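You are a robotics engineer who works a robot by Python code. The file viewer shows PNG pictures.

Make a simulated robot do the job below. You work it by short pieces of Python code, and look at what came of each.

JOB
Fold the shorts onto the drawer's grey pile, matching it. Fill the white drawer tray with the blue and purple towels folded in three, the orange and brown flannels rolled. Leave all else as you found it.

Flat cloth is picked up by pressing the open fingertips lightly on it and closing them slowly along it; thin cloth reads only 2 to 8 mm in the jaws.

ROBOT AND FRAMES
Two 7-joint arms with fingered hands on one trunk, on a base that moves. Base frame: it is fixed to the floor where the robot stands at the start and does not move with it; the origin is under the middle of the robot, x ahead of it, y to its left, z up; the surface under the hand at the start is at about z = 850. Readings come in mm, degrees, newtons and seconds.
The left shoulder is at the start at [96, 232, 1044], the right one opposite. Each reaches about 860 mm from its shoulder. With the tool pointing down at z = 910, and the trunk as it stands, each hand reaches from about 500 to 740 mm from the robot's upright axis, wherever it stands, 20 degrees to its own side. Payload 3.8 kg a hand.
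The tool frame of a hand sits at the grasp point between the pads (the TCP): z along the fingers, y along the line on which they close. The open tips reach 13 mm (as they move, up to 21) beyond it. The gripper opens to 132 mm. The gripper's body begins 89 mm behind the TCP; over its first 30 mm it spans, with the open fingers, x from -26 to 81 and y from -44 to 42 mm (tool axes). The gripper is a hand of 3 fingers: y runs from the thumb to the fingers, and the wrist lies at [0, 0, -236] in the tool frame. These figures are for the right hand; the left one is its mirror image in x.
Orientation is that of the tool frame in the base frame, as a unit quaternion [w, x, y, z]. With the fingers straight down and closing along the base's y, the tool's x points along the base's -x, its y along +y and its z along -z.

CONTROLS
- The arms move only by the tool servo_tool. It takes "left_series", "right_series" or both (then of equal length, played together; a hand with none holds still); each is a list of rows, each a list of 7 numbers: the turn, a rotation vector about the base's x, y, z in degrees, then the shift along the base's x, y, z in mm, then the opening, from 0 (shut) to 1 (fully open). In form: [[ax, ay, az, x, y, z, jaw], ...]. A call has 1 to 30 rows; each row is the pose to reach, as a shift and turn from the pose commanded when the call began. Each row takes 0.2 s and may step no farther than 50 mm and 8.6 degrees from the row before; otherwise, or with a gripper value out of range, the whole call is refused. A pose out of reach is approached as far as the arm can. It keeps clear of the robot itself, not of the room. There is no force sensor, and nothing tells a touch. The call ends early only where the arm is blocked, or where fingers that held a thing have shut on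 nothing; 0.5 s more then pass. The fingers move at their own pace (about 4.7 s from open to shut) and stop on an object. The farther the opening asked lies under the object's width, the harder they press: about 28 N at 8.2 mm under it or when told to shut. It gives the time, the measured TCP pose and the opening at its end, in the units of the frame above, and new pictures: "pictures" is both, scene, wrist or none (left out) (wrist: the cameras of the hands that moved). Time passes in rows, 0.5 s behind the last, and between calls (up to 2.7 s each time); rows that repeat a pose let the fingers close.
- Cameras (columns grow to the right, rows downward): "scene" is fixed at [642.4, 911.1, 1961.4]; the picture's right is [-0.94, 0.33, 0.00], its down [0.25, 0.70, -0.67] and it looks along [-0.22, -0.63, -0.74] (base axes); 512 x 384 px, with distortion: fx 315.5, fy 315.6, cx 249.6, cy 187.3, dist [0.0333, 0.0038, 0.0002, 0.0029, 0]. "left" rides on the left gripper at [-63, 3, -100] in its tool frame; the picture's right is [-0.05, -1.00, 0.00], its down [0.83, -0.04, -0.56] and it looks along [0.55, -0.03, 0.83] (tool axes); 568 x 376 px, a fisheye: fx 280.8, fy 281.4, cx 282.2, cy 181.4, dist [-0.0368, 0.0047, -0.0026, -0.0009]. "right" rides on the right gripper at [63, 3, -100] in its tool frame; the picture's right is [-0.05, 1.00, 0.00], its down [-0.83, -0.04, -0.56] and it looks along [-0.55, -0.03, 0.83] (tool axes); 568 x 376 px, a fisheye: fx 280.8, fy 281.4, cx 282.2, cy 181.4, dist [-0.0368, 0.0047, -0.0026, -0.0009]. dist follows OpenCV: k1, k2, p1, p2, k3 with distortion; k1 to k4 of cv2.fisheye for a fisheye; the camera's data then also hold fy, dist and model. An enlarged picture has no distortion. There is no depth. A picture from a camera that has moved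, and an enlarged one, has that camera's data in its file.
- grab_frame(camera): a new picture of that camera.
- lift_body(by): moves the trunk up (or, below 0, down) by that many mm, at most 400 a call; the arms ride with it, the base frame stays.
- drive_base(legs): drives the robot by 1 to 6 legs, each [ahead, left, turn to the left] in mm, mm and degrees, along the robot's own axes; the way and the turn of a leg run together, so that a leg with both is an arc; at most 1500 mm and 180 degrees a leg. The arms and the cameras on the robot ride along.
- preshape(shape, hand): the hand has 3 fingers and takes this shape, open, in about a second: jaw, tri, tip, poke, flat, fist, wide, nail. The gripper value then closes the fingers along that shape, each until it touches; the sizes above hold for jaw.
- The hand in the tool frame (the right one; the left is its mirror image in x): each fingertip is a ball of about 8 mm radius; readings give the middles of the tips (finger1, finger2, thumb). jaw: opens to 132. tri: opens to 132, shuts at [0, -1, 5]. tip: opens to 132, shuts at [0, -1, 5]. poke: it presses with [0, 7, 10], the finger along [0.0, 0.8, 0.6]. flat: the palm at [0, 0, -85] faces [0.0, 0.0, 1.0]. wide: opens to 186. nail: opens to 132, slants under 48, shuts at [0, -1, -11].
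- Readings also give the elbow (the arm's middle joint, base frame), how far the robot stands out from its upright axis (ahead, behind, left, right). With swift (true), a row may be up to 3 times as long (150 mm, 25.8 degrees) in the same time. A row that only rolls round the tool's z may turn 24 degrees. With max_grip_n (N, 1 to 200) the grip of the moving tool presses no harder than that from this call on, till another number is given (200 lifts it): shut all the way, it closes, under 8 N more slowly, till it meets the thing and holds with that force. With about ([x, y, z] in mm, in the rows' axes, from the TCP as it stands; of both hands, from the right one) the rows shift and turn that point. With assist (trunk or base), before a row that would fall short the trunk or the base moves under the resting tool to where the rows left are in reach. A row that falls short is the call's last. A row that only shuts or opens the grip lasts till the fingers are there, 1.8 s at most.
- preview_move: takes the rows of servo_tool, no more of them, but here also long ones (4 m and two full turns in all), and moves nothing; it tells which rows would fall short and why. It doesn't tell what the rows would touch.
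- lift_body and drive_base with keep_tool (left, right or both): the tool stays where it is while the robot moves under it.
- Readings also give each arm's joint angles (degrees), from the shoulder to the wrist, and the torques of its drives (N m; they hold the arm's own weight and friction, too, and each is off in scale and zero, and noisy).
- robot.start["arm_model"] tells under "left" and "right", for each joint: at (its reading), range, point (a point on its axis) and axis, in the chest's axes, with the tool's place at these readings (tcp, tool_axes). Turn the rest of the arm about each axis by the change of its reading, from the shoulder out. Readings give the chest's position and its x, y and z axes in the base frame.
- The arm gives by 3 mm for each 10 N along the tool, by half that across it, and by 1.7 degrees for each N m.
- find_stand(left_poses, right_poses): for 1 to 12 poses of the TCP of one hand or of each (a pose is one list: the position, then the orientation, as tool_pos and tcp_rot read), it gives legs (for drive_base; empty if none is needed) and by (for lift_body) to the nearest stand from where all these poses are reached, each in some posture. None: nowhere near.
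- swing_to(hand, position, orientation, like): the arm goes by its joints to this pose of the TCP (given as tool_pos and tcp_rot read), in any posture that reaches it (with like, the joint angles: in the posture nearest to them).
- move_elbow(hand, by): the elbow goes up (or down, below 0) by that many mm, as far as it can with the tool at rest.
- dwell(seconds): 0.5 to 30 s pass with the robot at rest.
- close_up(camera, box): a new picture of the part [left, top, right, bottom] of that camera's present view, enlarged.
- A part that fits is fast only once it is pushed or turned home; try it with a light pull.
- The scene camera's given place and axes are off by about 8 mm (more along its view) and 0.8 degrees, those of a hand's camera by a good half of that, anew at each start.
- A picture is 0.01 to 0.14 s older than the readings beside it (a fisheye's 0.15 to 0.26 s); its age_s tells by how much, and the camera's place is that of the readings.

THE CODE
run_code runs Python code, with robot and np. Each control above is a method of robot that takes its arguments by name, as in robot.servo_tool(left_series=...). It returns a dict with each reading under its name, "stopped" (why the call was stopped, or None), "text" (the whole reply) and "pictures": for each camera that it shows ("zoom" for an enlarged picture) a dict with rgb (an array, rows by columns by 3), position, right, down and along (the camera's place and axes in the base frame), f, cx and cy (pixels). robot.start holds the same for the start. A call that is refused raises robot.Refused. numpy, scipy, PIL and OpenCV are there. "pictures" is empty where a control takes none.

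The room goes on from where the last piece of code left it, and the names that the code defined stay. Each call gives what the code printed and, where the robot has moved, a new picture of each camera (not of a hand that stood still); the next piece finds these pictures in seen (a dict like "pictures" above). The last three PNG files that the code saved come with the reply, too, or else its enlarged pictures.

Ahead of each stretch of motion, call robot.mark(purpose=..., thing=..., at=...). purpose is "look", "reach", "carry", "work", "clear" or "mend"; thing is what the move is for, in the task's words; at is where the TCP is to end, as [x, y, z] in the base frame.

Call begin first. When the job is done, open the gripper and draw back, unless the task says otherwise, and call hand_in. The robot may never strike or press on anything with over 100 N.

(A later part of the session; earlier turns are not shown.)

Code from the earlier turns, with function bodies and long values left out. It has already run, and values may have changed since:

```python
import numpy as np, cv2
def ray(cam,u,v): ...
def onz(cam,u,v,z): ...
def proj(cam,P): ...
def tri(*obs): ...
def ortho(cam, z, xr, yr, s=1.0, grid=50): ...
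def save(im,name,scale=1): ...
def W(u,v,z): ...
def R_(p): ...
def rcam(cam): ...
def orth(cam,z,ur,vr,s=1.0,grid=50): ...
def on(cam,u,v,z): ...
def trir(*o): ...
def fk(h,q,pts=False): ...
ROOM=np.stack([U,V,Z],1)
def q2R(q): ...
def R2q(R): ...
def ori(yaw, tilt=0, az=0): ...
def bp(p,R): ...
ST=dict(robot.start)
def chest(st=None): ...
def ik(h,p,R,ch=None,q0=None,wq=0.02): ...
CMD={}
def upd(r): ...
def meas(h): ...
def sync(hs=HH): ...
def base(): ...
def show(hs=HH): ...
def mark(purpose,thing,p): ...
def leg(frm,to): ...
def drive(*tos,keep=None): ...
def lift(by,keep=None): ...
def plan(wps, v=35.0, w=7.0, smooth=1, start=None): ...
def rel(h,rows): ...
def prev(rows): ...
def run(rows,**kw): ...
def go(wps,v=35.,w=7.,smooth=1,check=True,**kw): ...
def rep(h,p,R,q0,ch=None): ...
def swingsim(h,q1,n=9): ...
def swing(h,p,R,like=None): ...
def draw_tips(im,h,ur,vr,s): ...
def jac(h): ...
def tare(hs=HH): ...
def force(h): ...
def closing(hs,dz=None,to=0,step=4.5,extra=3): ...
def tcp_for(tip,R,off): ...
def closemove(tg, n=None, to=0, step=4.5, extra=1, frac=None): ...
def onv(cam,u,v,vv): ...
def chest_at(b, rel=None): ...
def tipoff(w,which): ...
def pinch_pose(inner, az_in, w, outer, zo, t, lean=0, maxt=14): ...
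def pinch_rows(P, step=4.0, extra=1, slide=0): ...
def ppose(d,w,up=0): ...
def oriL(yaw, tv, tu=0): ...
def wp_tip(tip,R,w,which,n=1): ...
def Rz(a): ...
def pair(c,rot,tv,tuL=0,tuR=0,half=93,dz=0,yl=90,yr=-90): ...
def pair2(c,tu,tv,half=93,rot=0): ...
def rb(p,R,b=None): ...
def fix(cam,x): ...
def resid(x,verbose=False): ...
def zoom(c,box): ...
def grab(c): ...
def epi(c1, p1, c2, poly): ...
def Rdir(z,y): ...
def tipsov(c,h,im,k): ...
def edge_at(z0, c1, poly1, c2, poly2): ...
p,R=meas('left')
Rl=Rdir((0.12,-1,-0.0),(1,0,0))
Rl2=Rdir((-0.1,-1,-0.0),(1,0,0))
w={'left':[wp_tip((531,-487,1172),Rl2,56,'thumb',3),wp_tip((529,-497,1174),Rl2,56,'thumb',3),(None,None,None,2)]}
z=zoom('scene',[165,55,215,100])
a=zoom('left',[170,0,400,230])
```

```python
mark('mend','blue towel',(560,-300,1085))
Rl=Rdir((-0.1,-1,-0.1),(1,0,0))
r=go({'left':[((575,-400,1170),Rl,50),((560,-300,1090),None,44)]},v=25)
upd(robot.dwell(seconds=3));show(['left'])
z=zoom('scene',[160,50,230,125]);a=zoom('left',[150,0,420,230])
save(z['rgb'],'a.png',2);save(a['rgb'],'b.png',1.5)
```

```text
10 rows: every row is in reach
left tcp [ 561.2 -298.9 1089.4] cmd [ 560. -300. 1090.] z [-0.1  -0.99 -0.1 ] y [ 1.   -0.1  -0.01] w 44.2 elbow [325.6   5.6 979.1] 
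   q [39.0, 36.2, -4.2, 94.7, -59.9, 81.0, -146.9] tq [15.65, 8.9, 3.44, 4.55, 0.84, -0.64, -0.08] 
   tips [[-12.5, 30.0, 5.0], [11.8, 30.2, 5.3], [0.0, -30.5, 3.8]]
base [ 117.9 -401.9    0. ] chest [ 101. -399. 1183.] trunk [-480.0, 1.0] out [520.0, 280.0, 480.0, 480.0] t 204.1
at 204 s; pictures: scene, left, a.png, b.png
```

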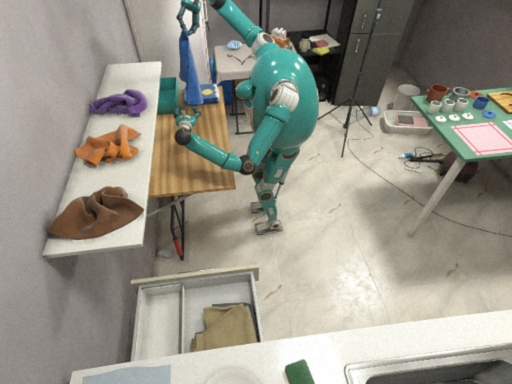

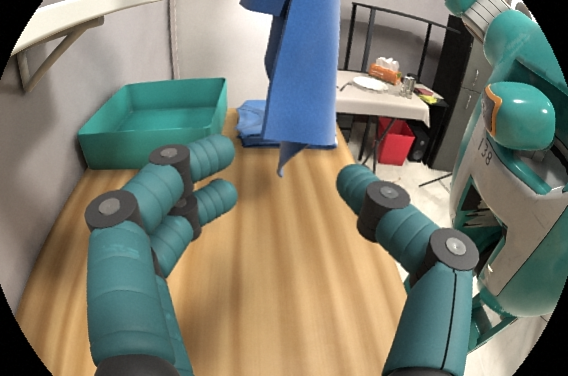

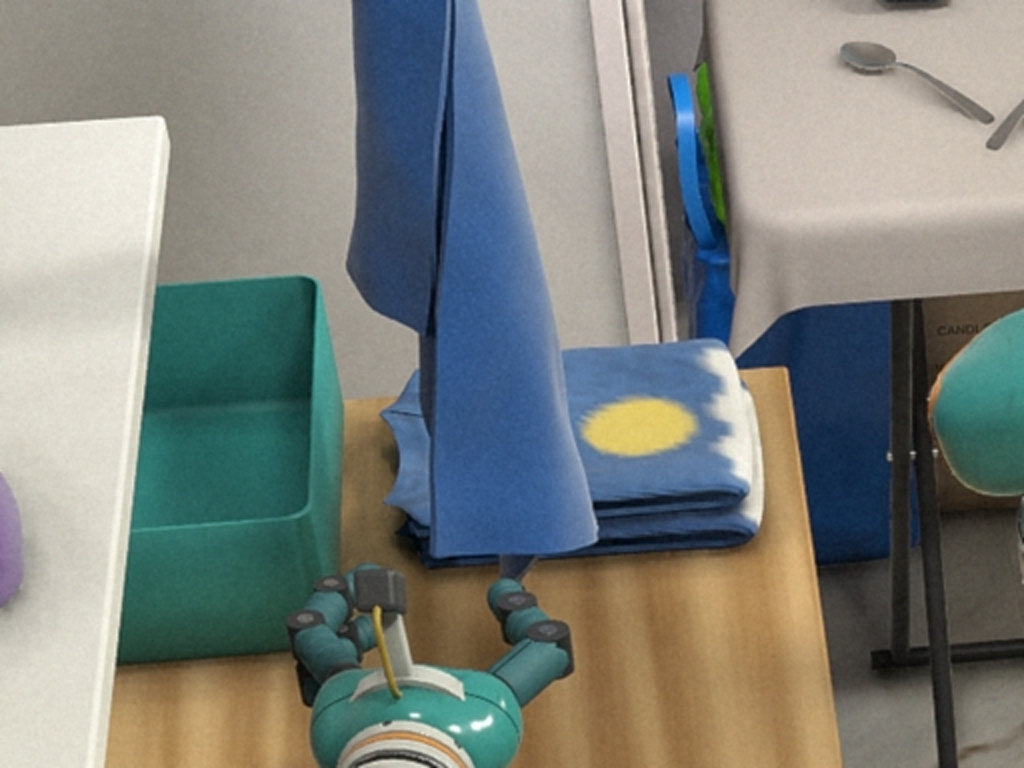

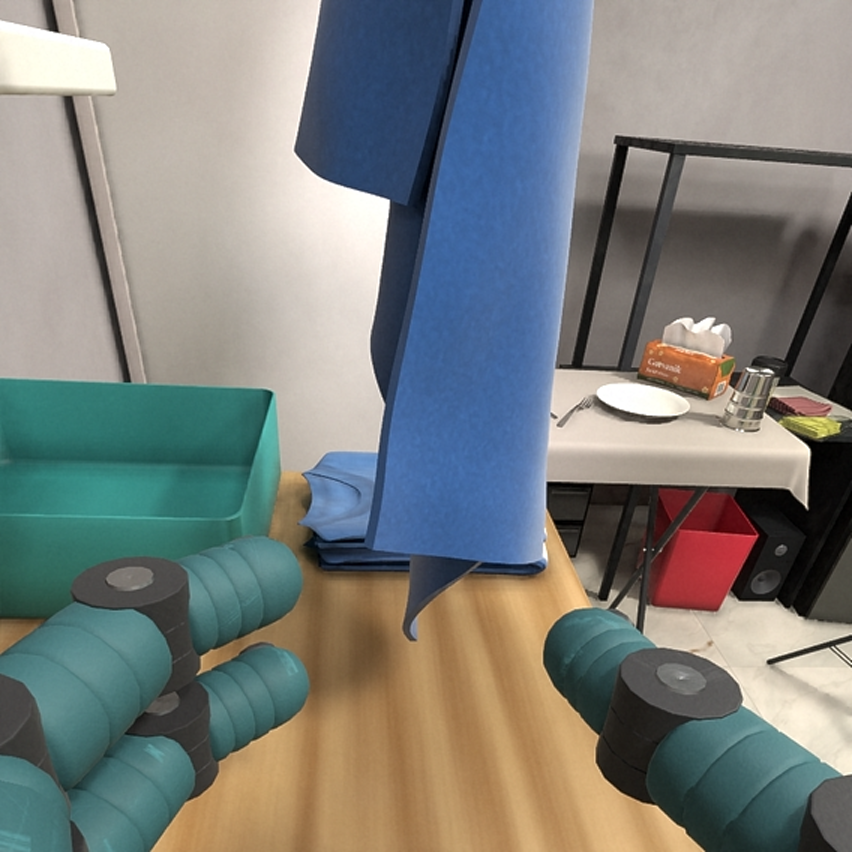

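```python
B,rs=trir((a,370/1.5,548/1.5),(z,433/2,556/2));print('B',B,rs)
print('fold',trir((a,543/1.5,562/1.5),(z,597/2,540/2)))
print('D',trir((a,410/1.5,205/1.5),(z,428/2,335/2)))
print([on(a,u/1.5,v/1.5,B[2]) for u,v in [(370,548),(420,555),(470,560),(510,563),(543,562)]])
print([on(z,u/2,v/2,B[2]) for u,v in [(433,556),(480,555),(540,555),(580,549),(597,540)]])
```

```text
B [ 566.7 -341.7 1088. ] [0.9 0.9]
fold (array([ 491.6, -434.8, 1028.1]), array([0.4, 0.4]))
D (array([ 556.4, -433.7, 1146.6]), array([2.3, 2.3]))
[array([ 566.9, -343.5, 1088. ]), array([ 555.4, -340.8, 1088. ]), array([ 543.9, -339. , 1088. ]), array([ 534.7, -337.9, 1088. ]), array([ 526.6, -338.6, 1088. ])]
[array([ 566.3, -340.1, 1088. ]), array([ 544.6, -337.7, 1088. ]), array([ 516.8, -333.7, 1088. ]), array([ 498.1, -335.9, 1088. ]), array([ 489.8, -342.3, 1088. ])]
at 204 s; pictures: none, as the robot has not moved
```

```python
a_prev=a
Rl=Rdir((-0.4,-0.92,0.0),(1,0,0))
r=go({'left':[((590,-315,1040),Rl,40)]},v=20);show(['left'])
z=zoom('scene',[160,50,230,125]);a=zoom('left',[150,0,420,230])
save(a['rgb'],'b.png',1.5)
```

```text
4 rows: every row is in reach
left tcp [ 591.3 -314.4 1039. ] cmd [ 590. -315. 1040.] z [-0.4  -0.92  0.  ] y [ 0.92 -0.4   0.  ] w 39.2 elbow [ 390.2  -61.6 1007. ] 
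   q [53.2, 27.0, -11.2, 58.5, -54.7, 103.3, -168.9] tq [19.08, 6.84, 2.64, 4.92, 0.94, -0.42, -0.08] 
   tips [[-12.3, 27.4, 4.6], [12.2, 28.4, 6.0], [0.1, -28.6, 5.3]]
base [ 117.9 -402.     0. ] chest [ 102. -399. 1183.] trunk [-480.0, 1.0] out [620.0, 280.0, 410.0, 480.0] t 207.0
at 207 s; pictures: scene, left, b.png
```

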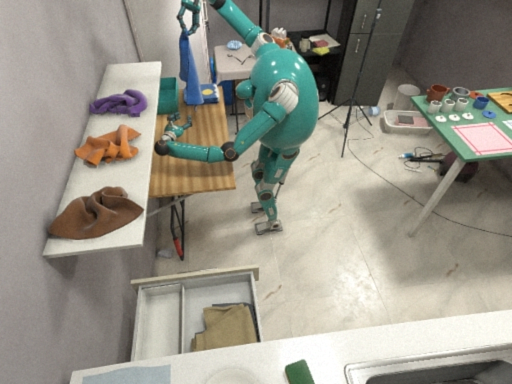

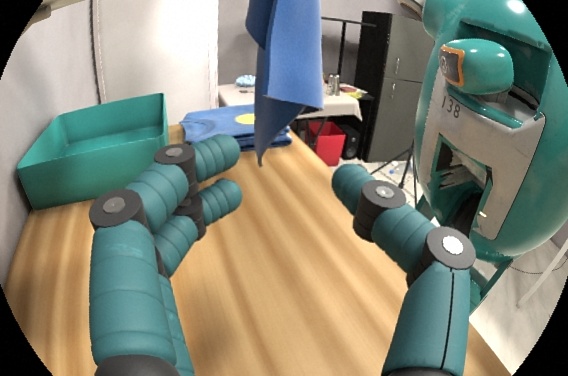

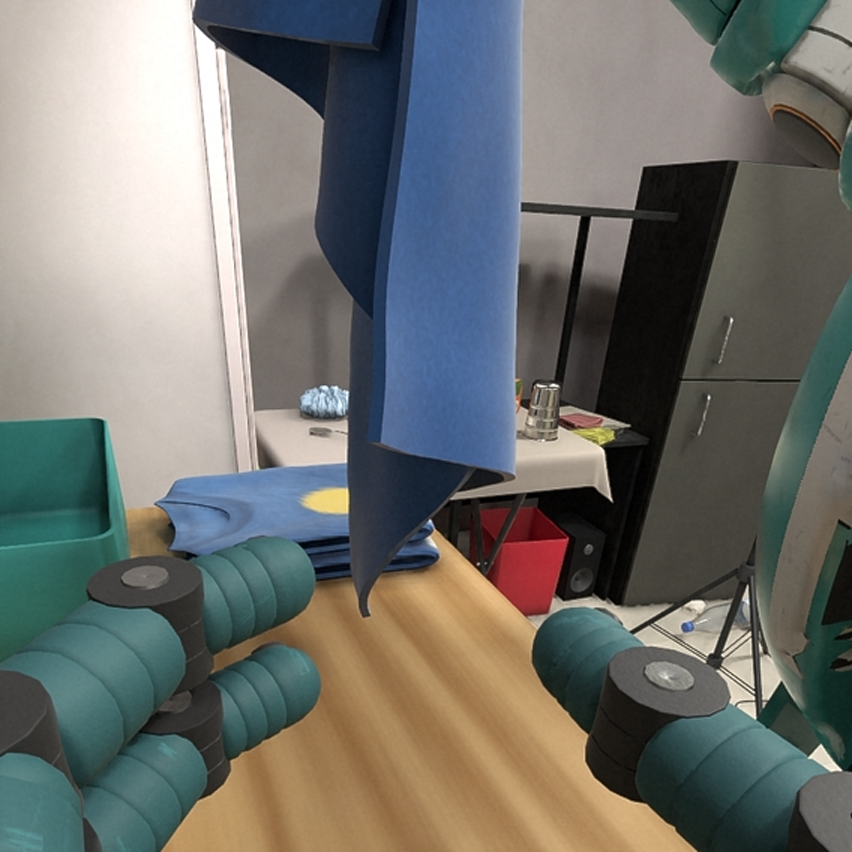

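```python
k=1.5
B,rs=trir((a_prev,370/k,548/k),(a,375/k,443/k));print('B',B,rs)
print('fold',trir((a_prev,543/k,562/k),(a,514/k,476/k)))
print('D',trir((a_prev,412/k,205/k),(a,376/k,49/k)))
print('C',trir((a_prev,413/k,640/k),(a,366/k,616/k)))
for p in [(420,555),(470,560)]: print(epi(a_prev,np.array(p)/k,a,np.array([(375,443),(440,461),(514,476)])/k))
print(epi(a,np.array((380,330))/k,a_prev,np.array([(370,548),(388,400),(412,280)])/k))
```

```text
B [ 563.9 -404.1 1051.6] [0.2 0.2]
fold (array([ 487.7, -446.1, 1021. ]), array([0.5, 0.5]))
D (array([ 551.5, -447.1, 1143.5]), array([1.4, 1.4]))
C (array([ 533.4, -491.9,  938.7]), array([1.2, 1.2]))
(array([ 545.6, -411.5, 1044.4]), np.float64(0.0))
(array([ 524.9, -422. , 1036.2]), np.float64(0.4))
(array([ 561.2, -409.7, 1080.2]), np.float64(0.6))
at 207 s; pictures: none, as the robot has not moved
```

```python
Rl=Rdir((-0.36,-0.93,0.0),(1,0,0))
mark('reach','blue towel',(545,-410,1068))
w={'left':[wp_tip((548,-360,1068),Rl,40,'thumb',2),wp_tip((531,-403,1068),Rl,40,'thumb',4)]}
r=go(w,v=18,smooth=0);show(['left'])
a=zoom('left',[170,30,400,240]);save(a['rgb'],'b.png',1.5)
```

```text
8 rows: every row is in reach
left tcp [ 559.9 -409.4 1068.1] cmd [ 559.5 -409.7 1068. ] z [-0.36 -0.93  0.  ] y [ 0.93 -0.36  0.  ] w 39.2 elbow [378.5 -86.1 981. ] 
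   q [49.8, 21.6, -14.2, 77.1, -59.1, 87.4, -158.0] tq [17.7, 5.01, 3.15, 5.28, 0.92, -0.69, -0.05] 
   tips [[-12.3, 27.4, 4.6], [12.2, 28.4, 6.0], [0.1, -28.6, 5.3]]
base [ 117.9 -401.9    0. ] chest [ 102. -399. 1183.] trunk [-480.0, 1.0] out [580.0, 280.0, 380.0, 480.0] t 209.1
at 209 s; pictures: scene, left, b.png
```

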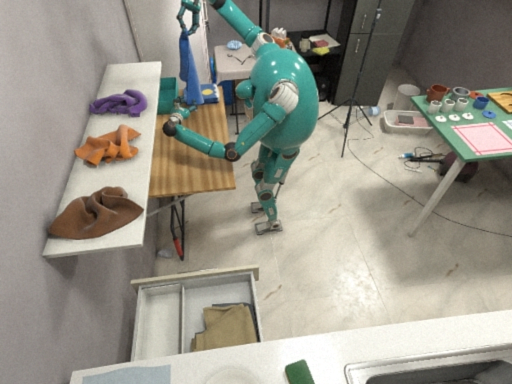

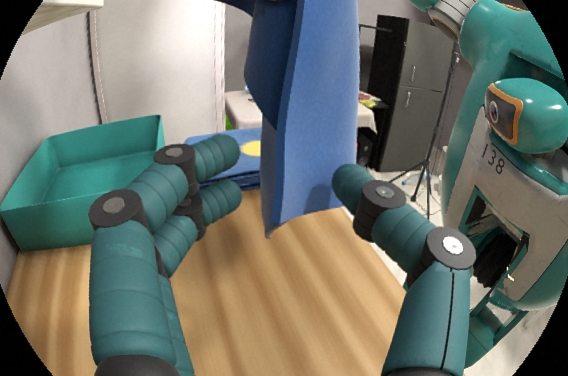

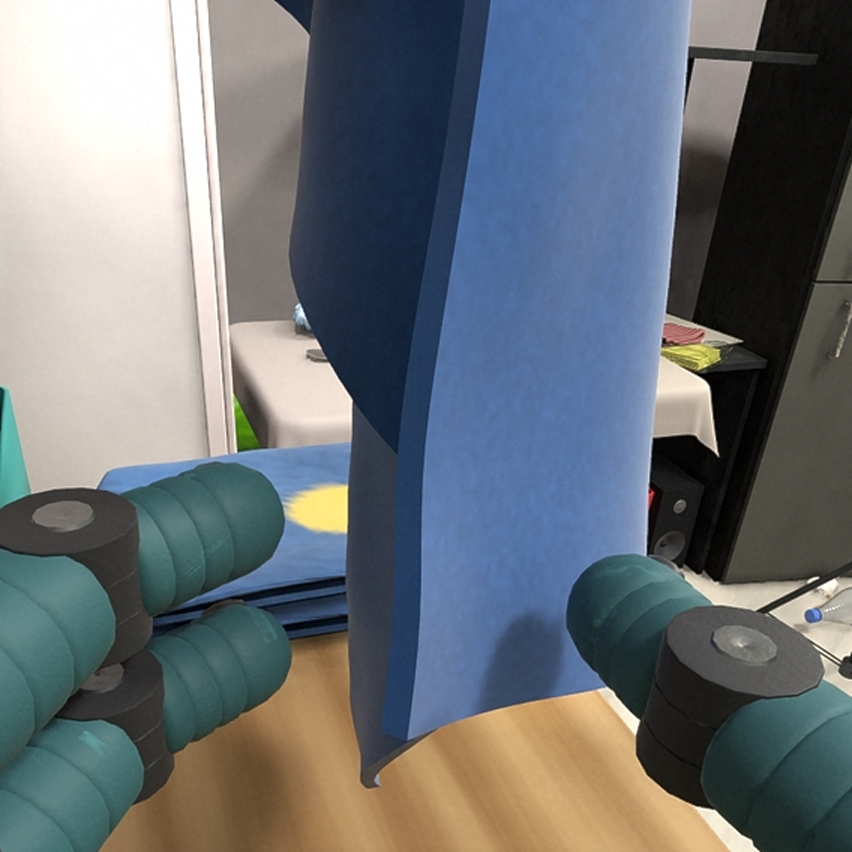

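```python
r=run(closemove({'left':((544,-411,1068),None)},step=5));show(['left'])
a=zoom('left',[170,30,400,240]);save(a['rgb'],'b.png',1.5)
```

```text
left tcp [ 545.3 -410.8 1067. ] cmd [ 544. -411. 1068.] z [-0.36 -0.93 -0.  ] y [ 0.93 -0.36  0.  ] w 0.0 elbow [368.5 -82.  971.9] 
   q [47.5, 21.8, -14.4, 81.6, -59.4, 85.9, -156.4] tq [17.66, 4.13, 3.19, 5.0, 0.9, -0.55, -0.07] 
   tips [[-12.2, 7.3, 6.6], [11.6, 7.3, 7.1], [0.5, -10.5, 5.7]]
base [ 117.9 -401.9    0. ] chest [ 101. -399. 1183.] trunk [-480.0, 1.0] out [570.0, 280.0, 390.0, 480.0] t 211.4
at 211 s; pictures: scene, left, b.png
```

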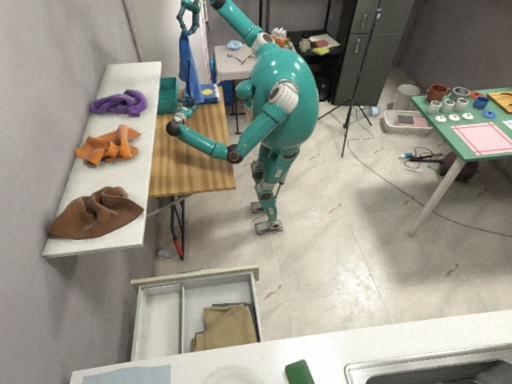

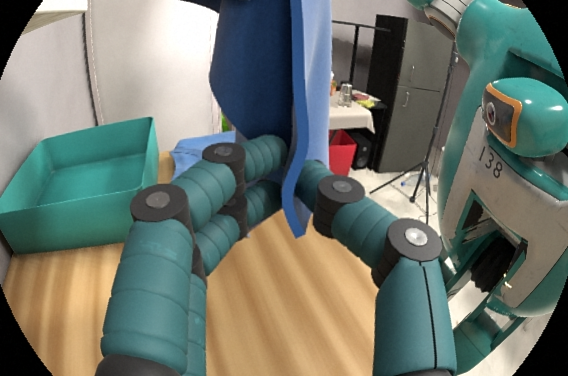

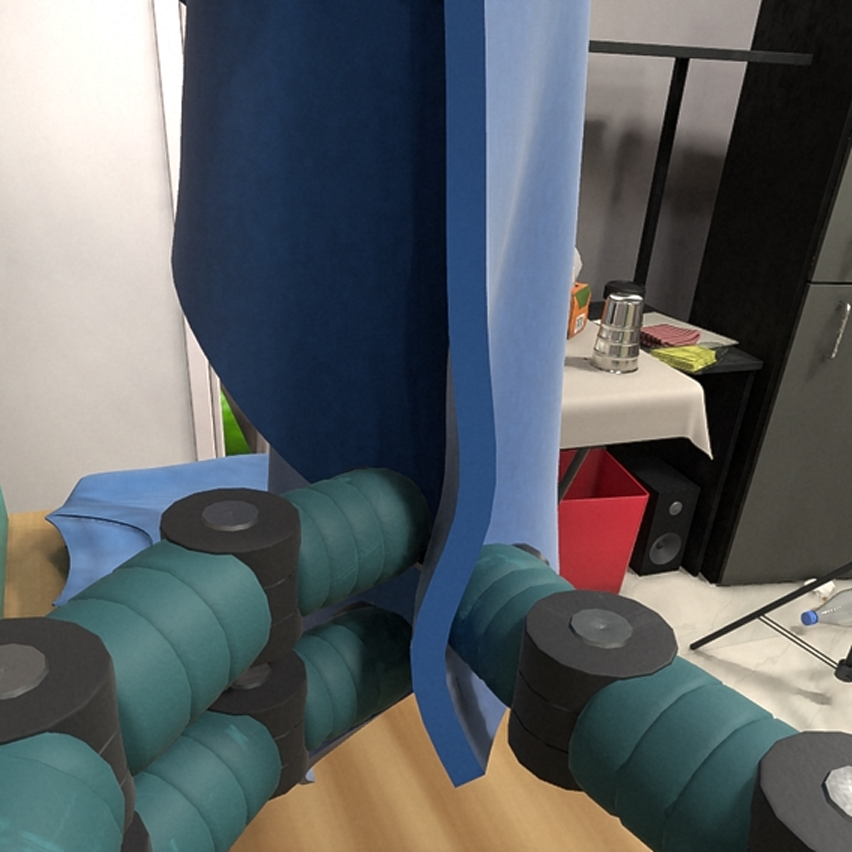

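```python
mark('work','blue towel',(510,-160,1200))
r=go({'left':[((530,-300,1130),oriL(-10,-65,-5),None),((510,-165,1200),oriL(0,-40,5),None)],'right':[((515,-470,1310),None,None),((510,-500,1205),ori(-170,42,80),None)]},v=25);show()
z=zoom('scene',[150,50,250,150]);save(z['rgb'],'a.png',2)
a=zoom('left',[0,0,568,376]);b=zoom('right',[0,0,568,376]);save(np.hstack([a['rgb'],b['rgb']]),'b.png',1.2)
```

```text
13 rows: every row is in reach
left tcp [ 509.8 -170.  1198.2] cmd [ 510. -165. 1200.] z [ 0.06 -0.64 -0.76] y [ 1.   -0.    0.09] w 0.0 elbow [ 321.2  109.5 1171. ] 
   q [59.6, 71.0, -5.5, 104.5, -59.9, 99.8, -125.8] tq [12.74, 17.74, 5.75, -1.98, -1.29, 0.98, -0.08] 
   tips [[-12.2, 7.3, 6.6], [12.0, 4.9, 6.0], [-0.4, -7.3, 3.3]]
right tcp [ 511.2 -493.  1204. ] cmd [ 510. -500. 1205.] z [ 0.11  0.68 -0.73] y [-0.97 -0.08 -0.23] w 4.0 elbow [ 321.9 -889.6 1295.1] 
   q [98.0, 80.9, -59.3, 115.0, -50.5, 62.8, 48.9] tq [11.91, 7.15, 3.13, -4.41, -1.86, 3.73, -0.21] 
   tips [[12.1, 10.7, 5.8], [-11.8, 11.0, 5.3], [0.7, -6.8, 2.2]]
base [ 117.9 -401.9    0. ] chest [ 102. -399. 1182.] trunk [-480.0, 1.0] out [440.0, 280.0, 590.0, 560.0] t 214.6
at 215 s; pictures: scene, right, left, a.png, b.png
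```

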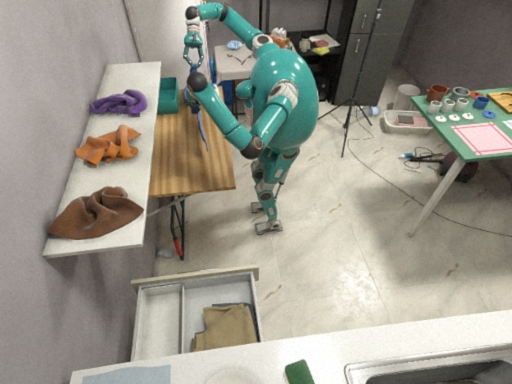

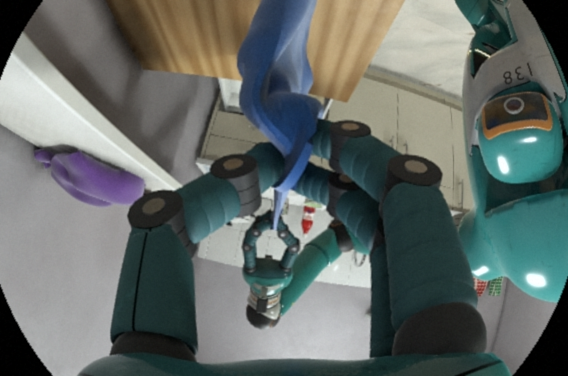

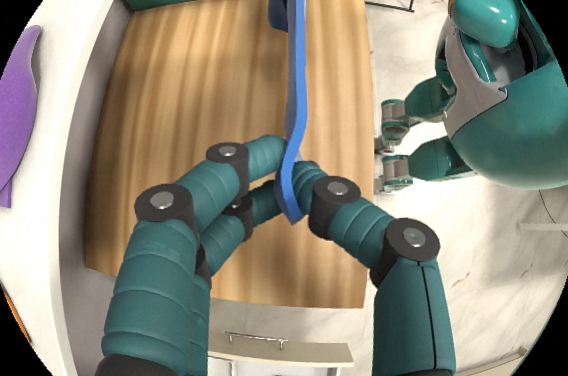

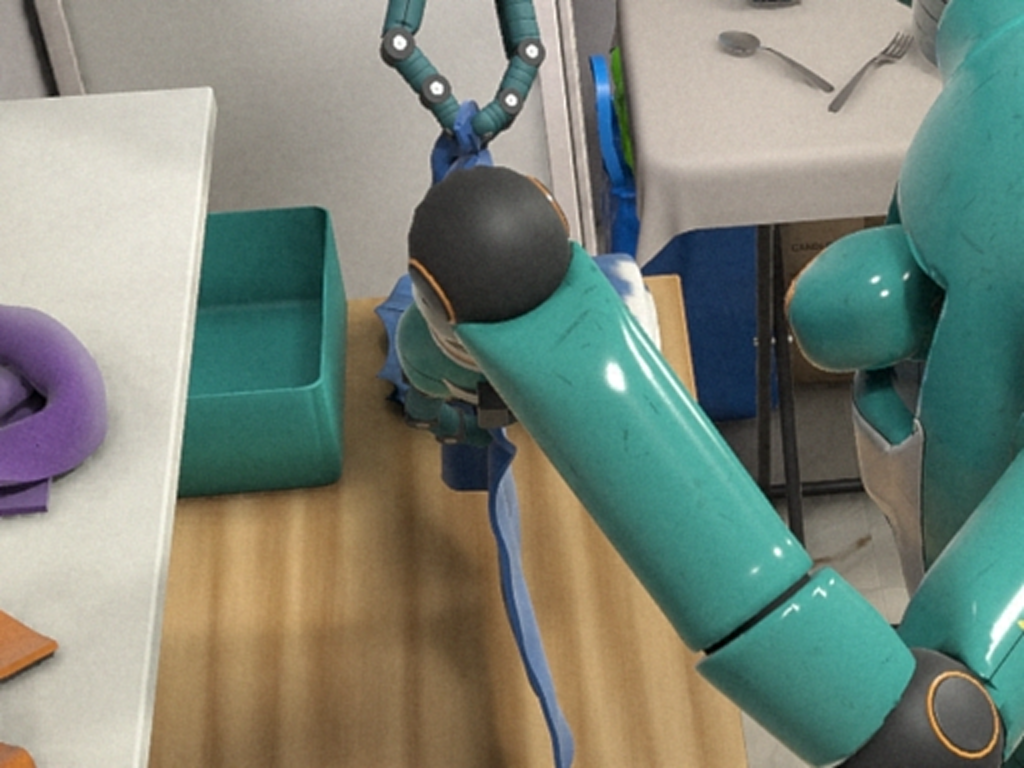

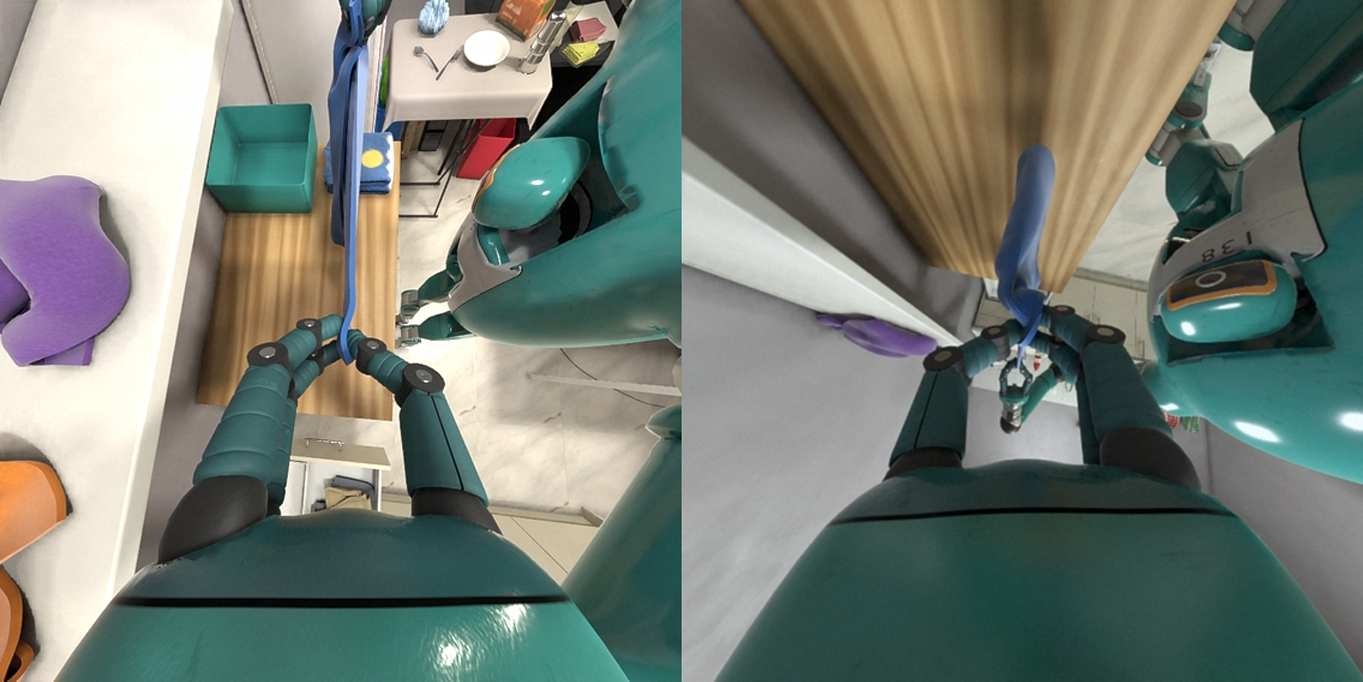

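```python
mark('work','blue towel',(510,-250,1370))
Rr=Rdir((0.15,1,-0.15),(-1,0,0))
r=go({'left':[((510,-200,1235),None,None),((510,-250,1370),oriL(0,-48,5),None),(None,None,None,4),(None,None,None)],
      'right':[((510,-480,1190),None,None),((510,-390,1130),ori(-175,62,85),None),(None,None,40,4),((495,-490,1060),Rr,40)]},v=28)
upd(robot.dwell(seconds=4));show()
z=zoom('scene',[150,30,250,150]);save(z['rgb'],'a.png',2)
b=zoom('right',[100,0,468,376]);save(b['rgb'],'b.png',1.5)
```

```text
17 rows: every row is in reach
left tcp [ 510.9 -249.8 1369.5] cmd [ 510. -250. 1370.] z [ 0.06 -0.74 -0.67] y [1.   0.   0.09] w 0.0 elbow [ 384.1   41.  1276. ] 
   q [93.9, 63.6, -18.5, 87.2, -55.0, 101.4, -112.8] tq [15.9, 4.98, 3.6, 0.35, 0.38, -0.82, -0.07] 
   tips [[-11.8, 4.4, 4.7], [12.0, 4.9, 6.0], [-0.4, -7.3, 3.3]]
right tcp [ 497.  -490.5 1058.6] cmd [ 495. -490. 1060.] z [ 0.14  0.98 -0.14] y [-0.99  0.14 -0.02] w 41.0 elbow [ 251.5 -932.5 1103. ] 
   q [33.6, 73.9, -34.4, 122.6, -31.1, 32.3, 11.5] tq [11.13, 5.97, 4.92, 2.54, 0.53, -0.31, -0.07] 
   tips [[12.0, 28.2, 4.6], [-12.3, 28.1, 5.1], [-0.1, -30.9, 4.6]]
base [ 117.9 -401.9    0. ] chest [ 103. -400. 1182.] trunk [-480.0, 1.0] out [440.0, 280.0, 520.0, 610.0] t 223.2
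at 224 s; pictures: scene, right, left, a.png, b.png
```

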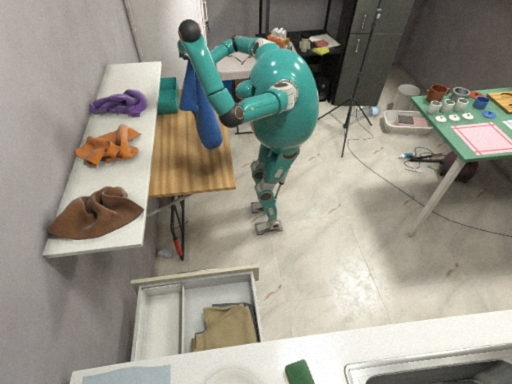

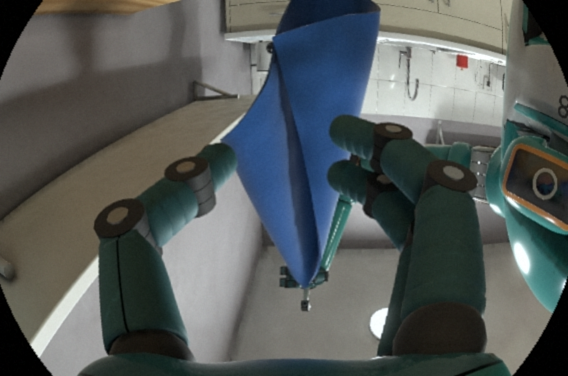

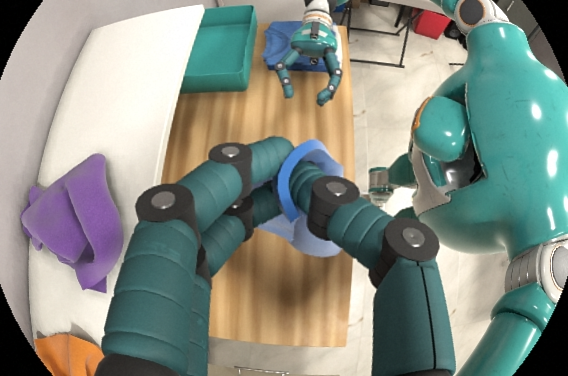

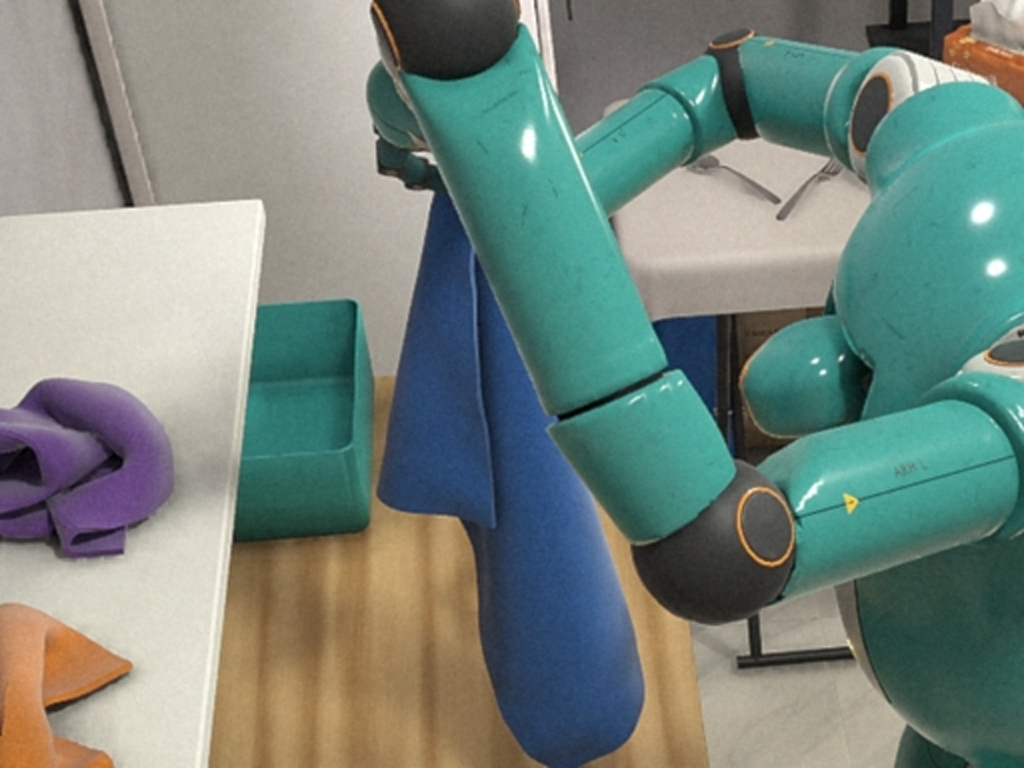

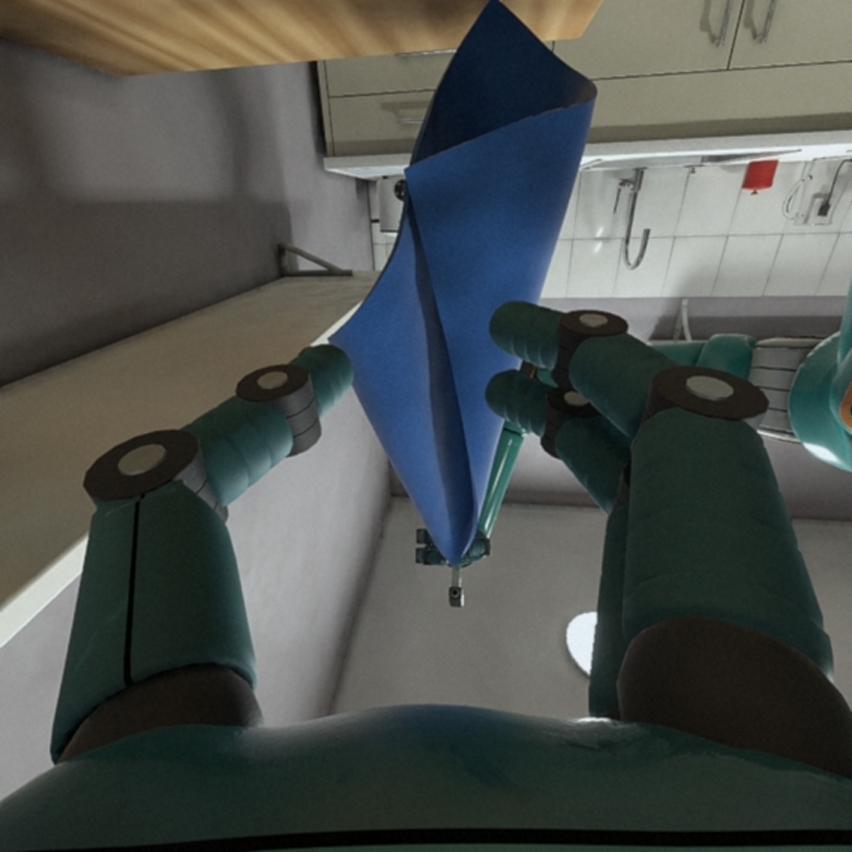

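```python
p,R,j=CMD['left']
r=go({'left':[((520,-255,1370),Rz(10)@R,None,2),((545,-270,1370),Rz(85)@R,None),((550,-272,1370),Rz(95)@R,None,3)],'right':[(None,None,None),((470,-470,1120),Rdir((0.3,1,-0.05),(-1,0,0)),None),(None,None,None)]},v=25,w=6)
upd(robot.dwell(seconds=4));show()
z=zoom('scene',[150,30,250,150]);save(z['rgb'],'a.png',2)
b=zoom('right',[150,0,420,300]);save(b['rgb'],'b.png',1.5)
```

```text
18 rows: every row is in reach
left tcp [ 551.3 -271.8 1369.7] cmd [ 550. -272. 1370.] z [ 0.74  0.12 -0.67] y [-0.08  0.99  0.09] w 0.0 elbow [ 341.2  -23.1 1419.9] 
   q [134.0, 61.5, -65.8, 106.9, -91.4, 105.4, -15.5] tq [13.3, 1.63, 3.91, -2.76, -0.68, -0.33, -0.03] 
   tips [[-11.8, 4.4, 4.7], [12.0, 4.9, 6.0], [0.2, -6.4, 4.3]]
right tcp [ 472.2 -470.  1118.8] cmd [ 470. -470. 1120.] z [ 0.29  0.96 -0.05] y [-0.96  0.29 -0.02] w 41.0 elbow [ 237.2 -943.5 1129. ] 
   q [32.1, 79.3, -30.8, 137.5, -29.5, 12.5, 17.1] tq [9.65, 5.78, 4.47, 2.09, 0.25, -0.44, -0.02] 
   tips [[12.0, 28.2, 4.6], [-12.3, 28.1, 5.1], [-0.1, -30.9, 4.6]]
base [ 117.9 -401.9    0. ] chest [ 103. -399. 1182.] trunk [-480.0, 1.0] out [460.0, 280.0, 440.0, 610.0] t 234.6
at 235 s; pictures: scene, right, left, a.png, b.png
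```

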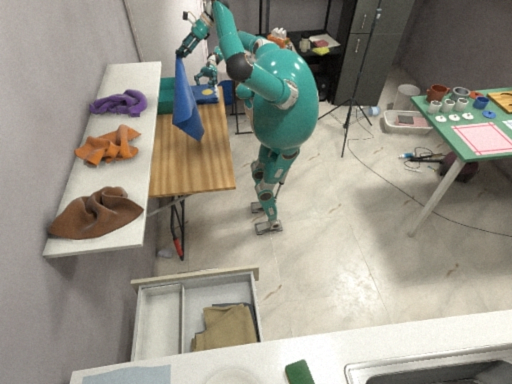

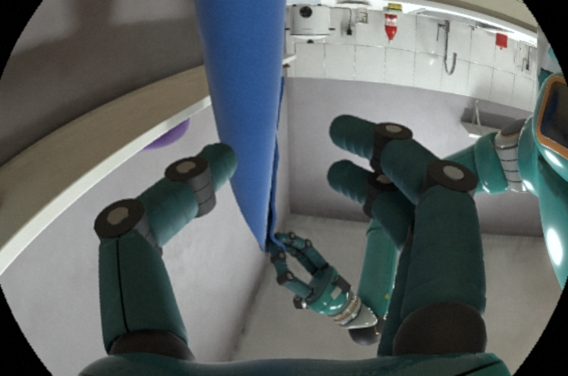

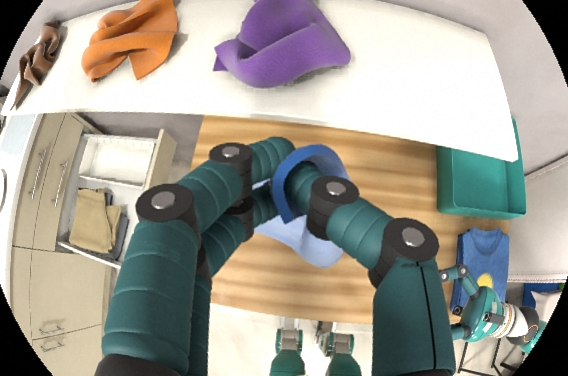

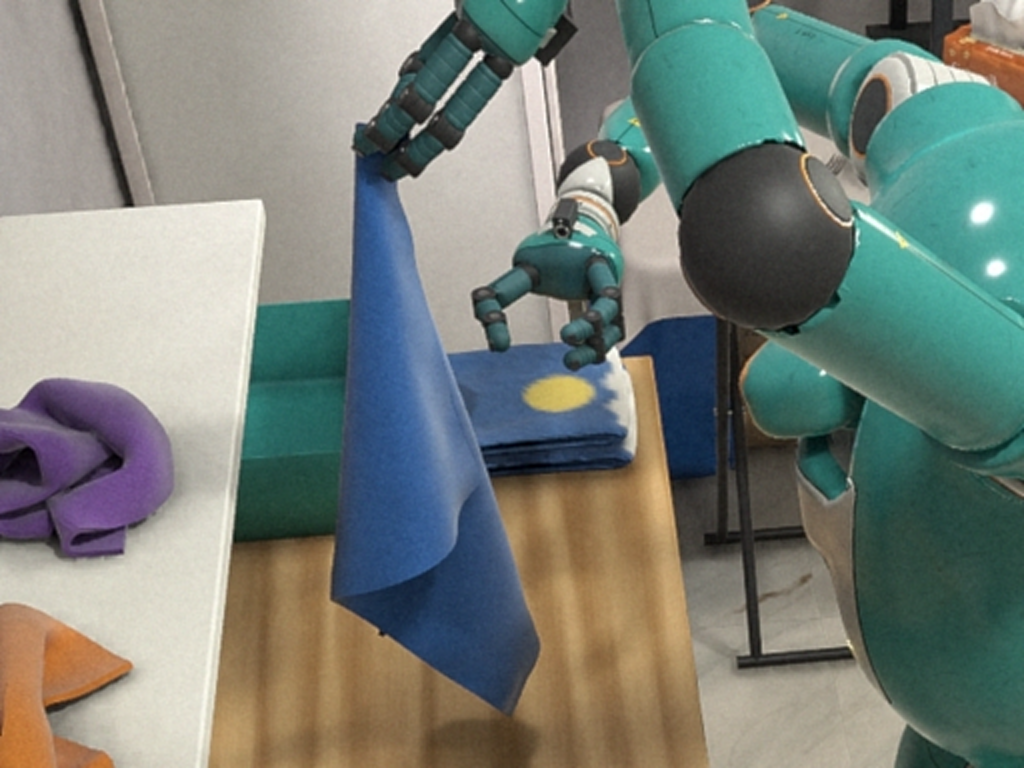

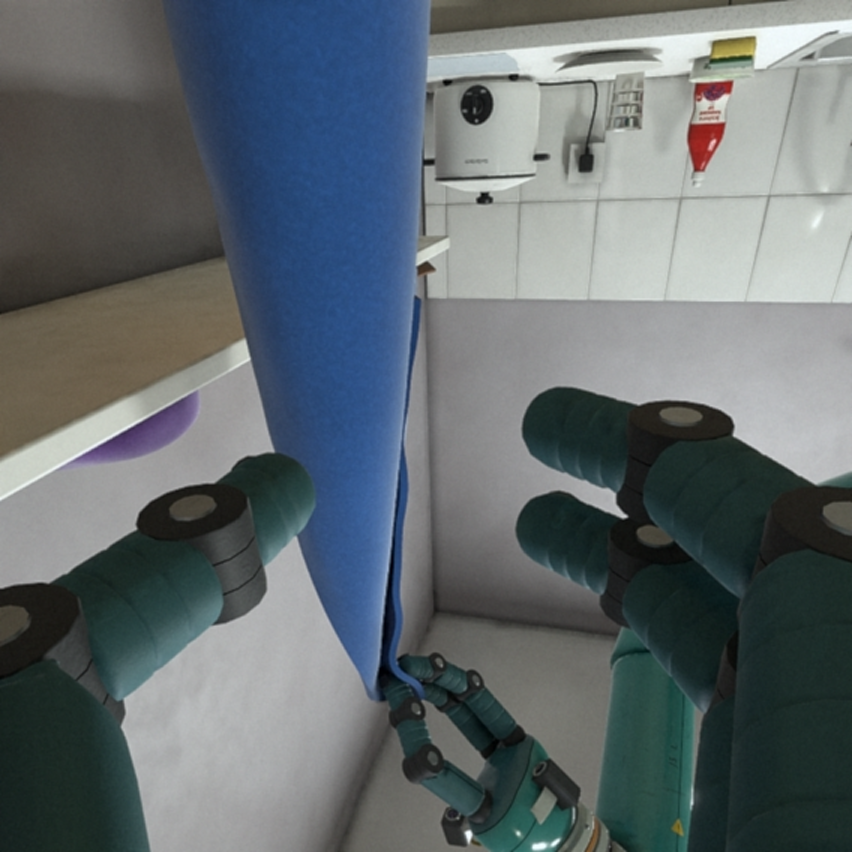

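```python
a=zoom('left',[230,120,370,280]);z=zoom('scene',[165,85,215,145]);b=zoom('right',[200,0,340,150]);bw=zoom('right',[100,0,468,376])
save(np.hstack([a['rgb'],b['rgb']]),'a.png',1.2);save(z['rgb'],'b.png',2);save(bw['rgb'],'c.png',1.5)
```

```text
at 235 s; pictures: a.png, b.png, c.png
```

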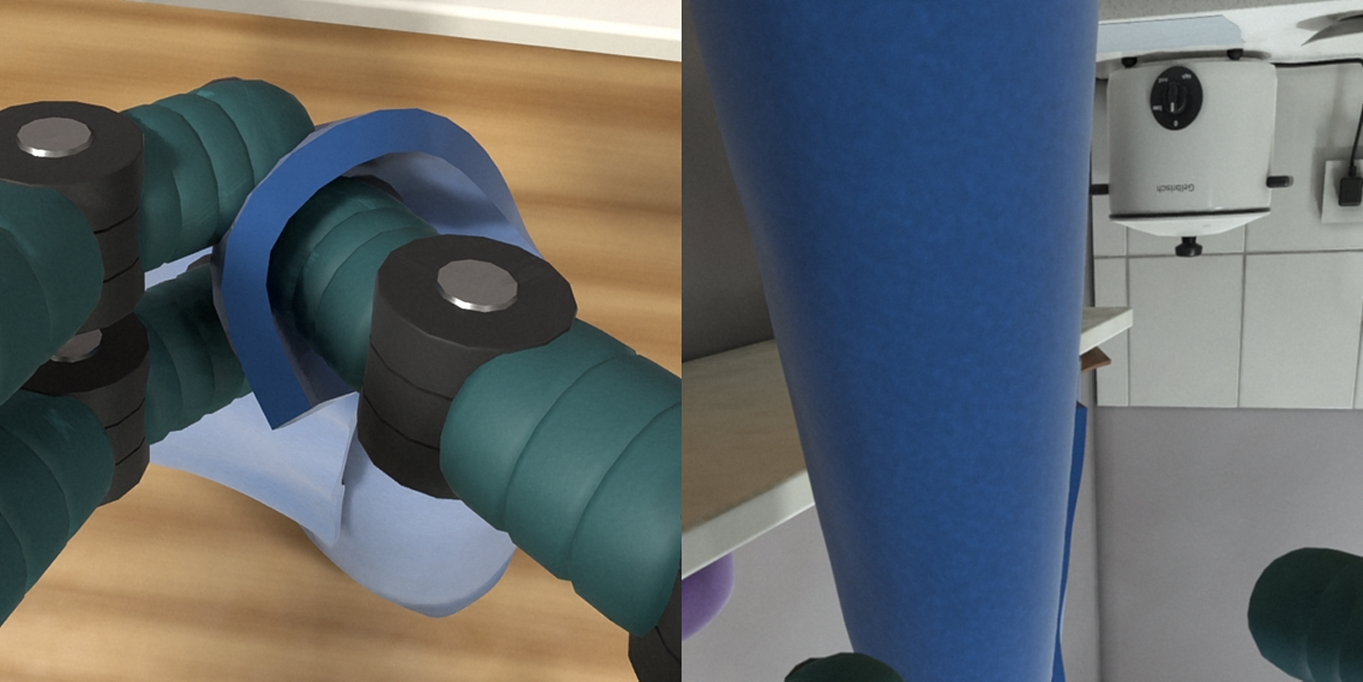

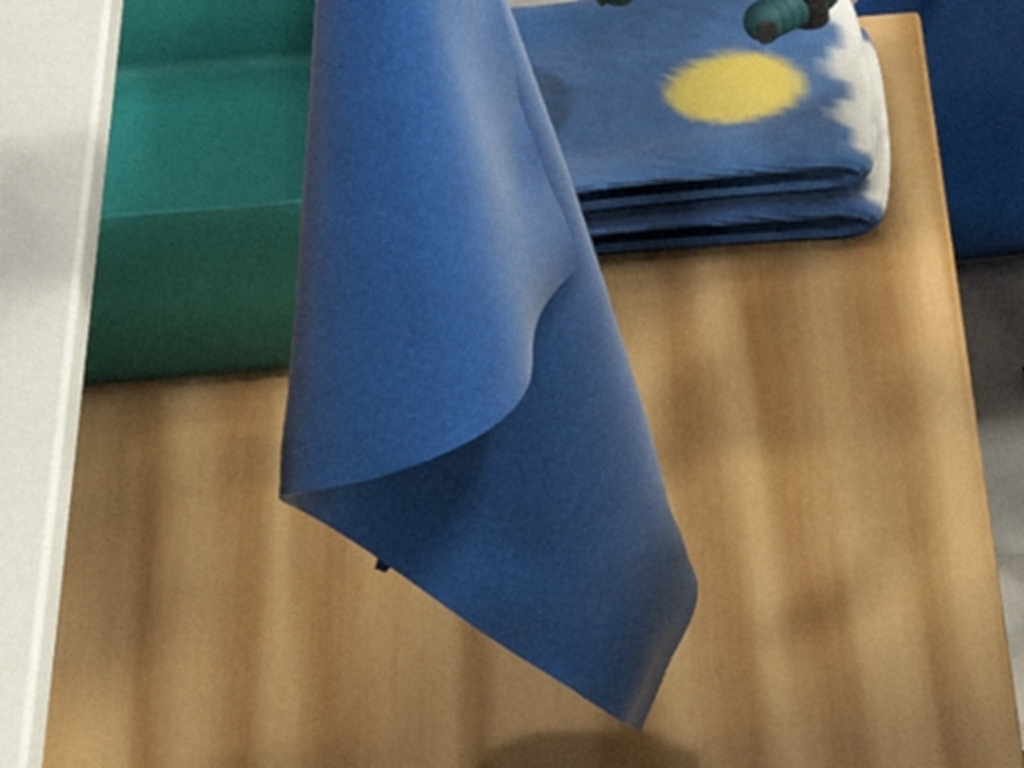

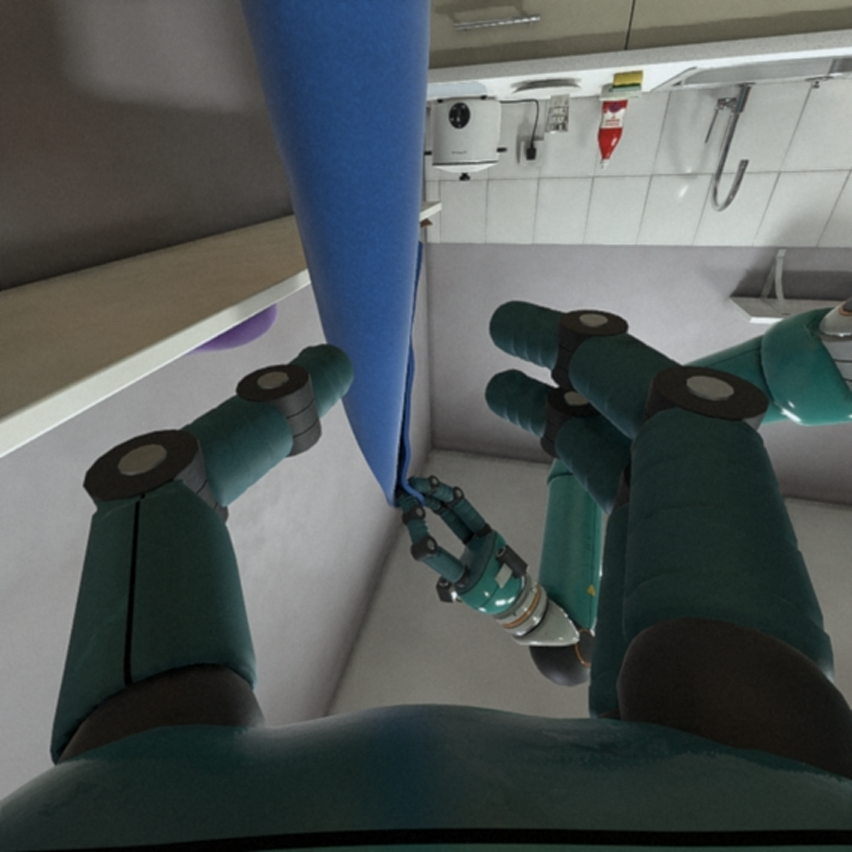

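```python
p,R,j=CMD['left']
r=go({'left':[((560,-268,1310),None,None),((500,-262,1215),None,None)],'right':[((470,-480,1080),None,None),((460,-480,1010),Rdir((0.3,1,-0.15),(-1,0,0)),None)]},v=25)
drive((-10,-400,0))
r=go({'left':[((355,-262,1150),None,None)],'right':[((330,-450,945),Rdir((0.3,1,-0.15),(-1,0,0)),None)]},v=20)
upd(robot.dwell(seconds=2));show()
z=zoom('scene',[160,80,270,180]);save(z['rgb'],'a.png',2)
b=zoom('right',[150,0,420,300]);save(b['rgb'],'b.png',1.5)
```

```text
8 rows: every row is in reach
4 rows: left hand would fall short: row 3, 4 (row 3: joint 4, 6 at its end (1 is at the shoulder); short by 7.0 mm and 0.0 degrees; the last pose is in reach with the trunk moved by -50.0 mm; with assist the robot looks for a place from which the rows are in reach)
NOT RUN
left tcp [ 373.7 -260.3 1215. ] cmd [ 374.4 -260.4 1214.5] z [ 0.74  0.12 -0.67] y [-0.09  0.99  0.09] w 0.0 elbow [ 218.2    8.6 1391.9] 
   q [127.3, 66.5, -73.3, 138.2, -94.9, 97.7, 10.5] tq [12.55, 1.38, 3.82, -2.79, -0.64, -0.08, -0.07] 
   tips [[-11.8, 4.4, 4.7], [12.0, 4.9, 6.0], [0.2, -6.4, 4.3]]
right tcp [ 334.2 -478.5 1009.4] cmd [ 334.8 -478.5 1008.9] z [ 0.28  0.95 -0.14] y [-0.96  0.28 -0.04] w 41.0 elbow [  86.4 -937.3 1084.2] 
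   q [22.4, 73.7, -37.3, 132.5, -37.5, 15.8, 6.7] tq [8.78, 5.75, 4.33, 3.92, 0.29, -0.24, -0.05] 
   tips [[12.0, 28.2, 4.6], [-12.3, 28.1, 5.1], [-0.1, -30.9, 4.6]]
base [  -5.  -398.8    0. ] chest [ -26. -397. 1183.] trunk [-480.0, 1.0] out [410.0, 280.0, 470.0, 610.0] t 241.2
at 242 s; pictures: scene, right, left, a.png, b.png
```

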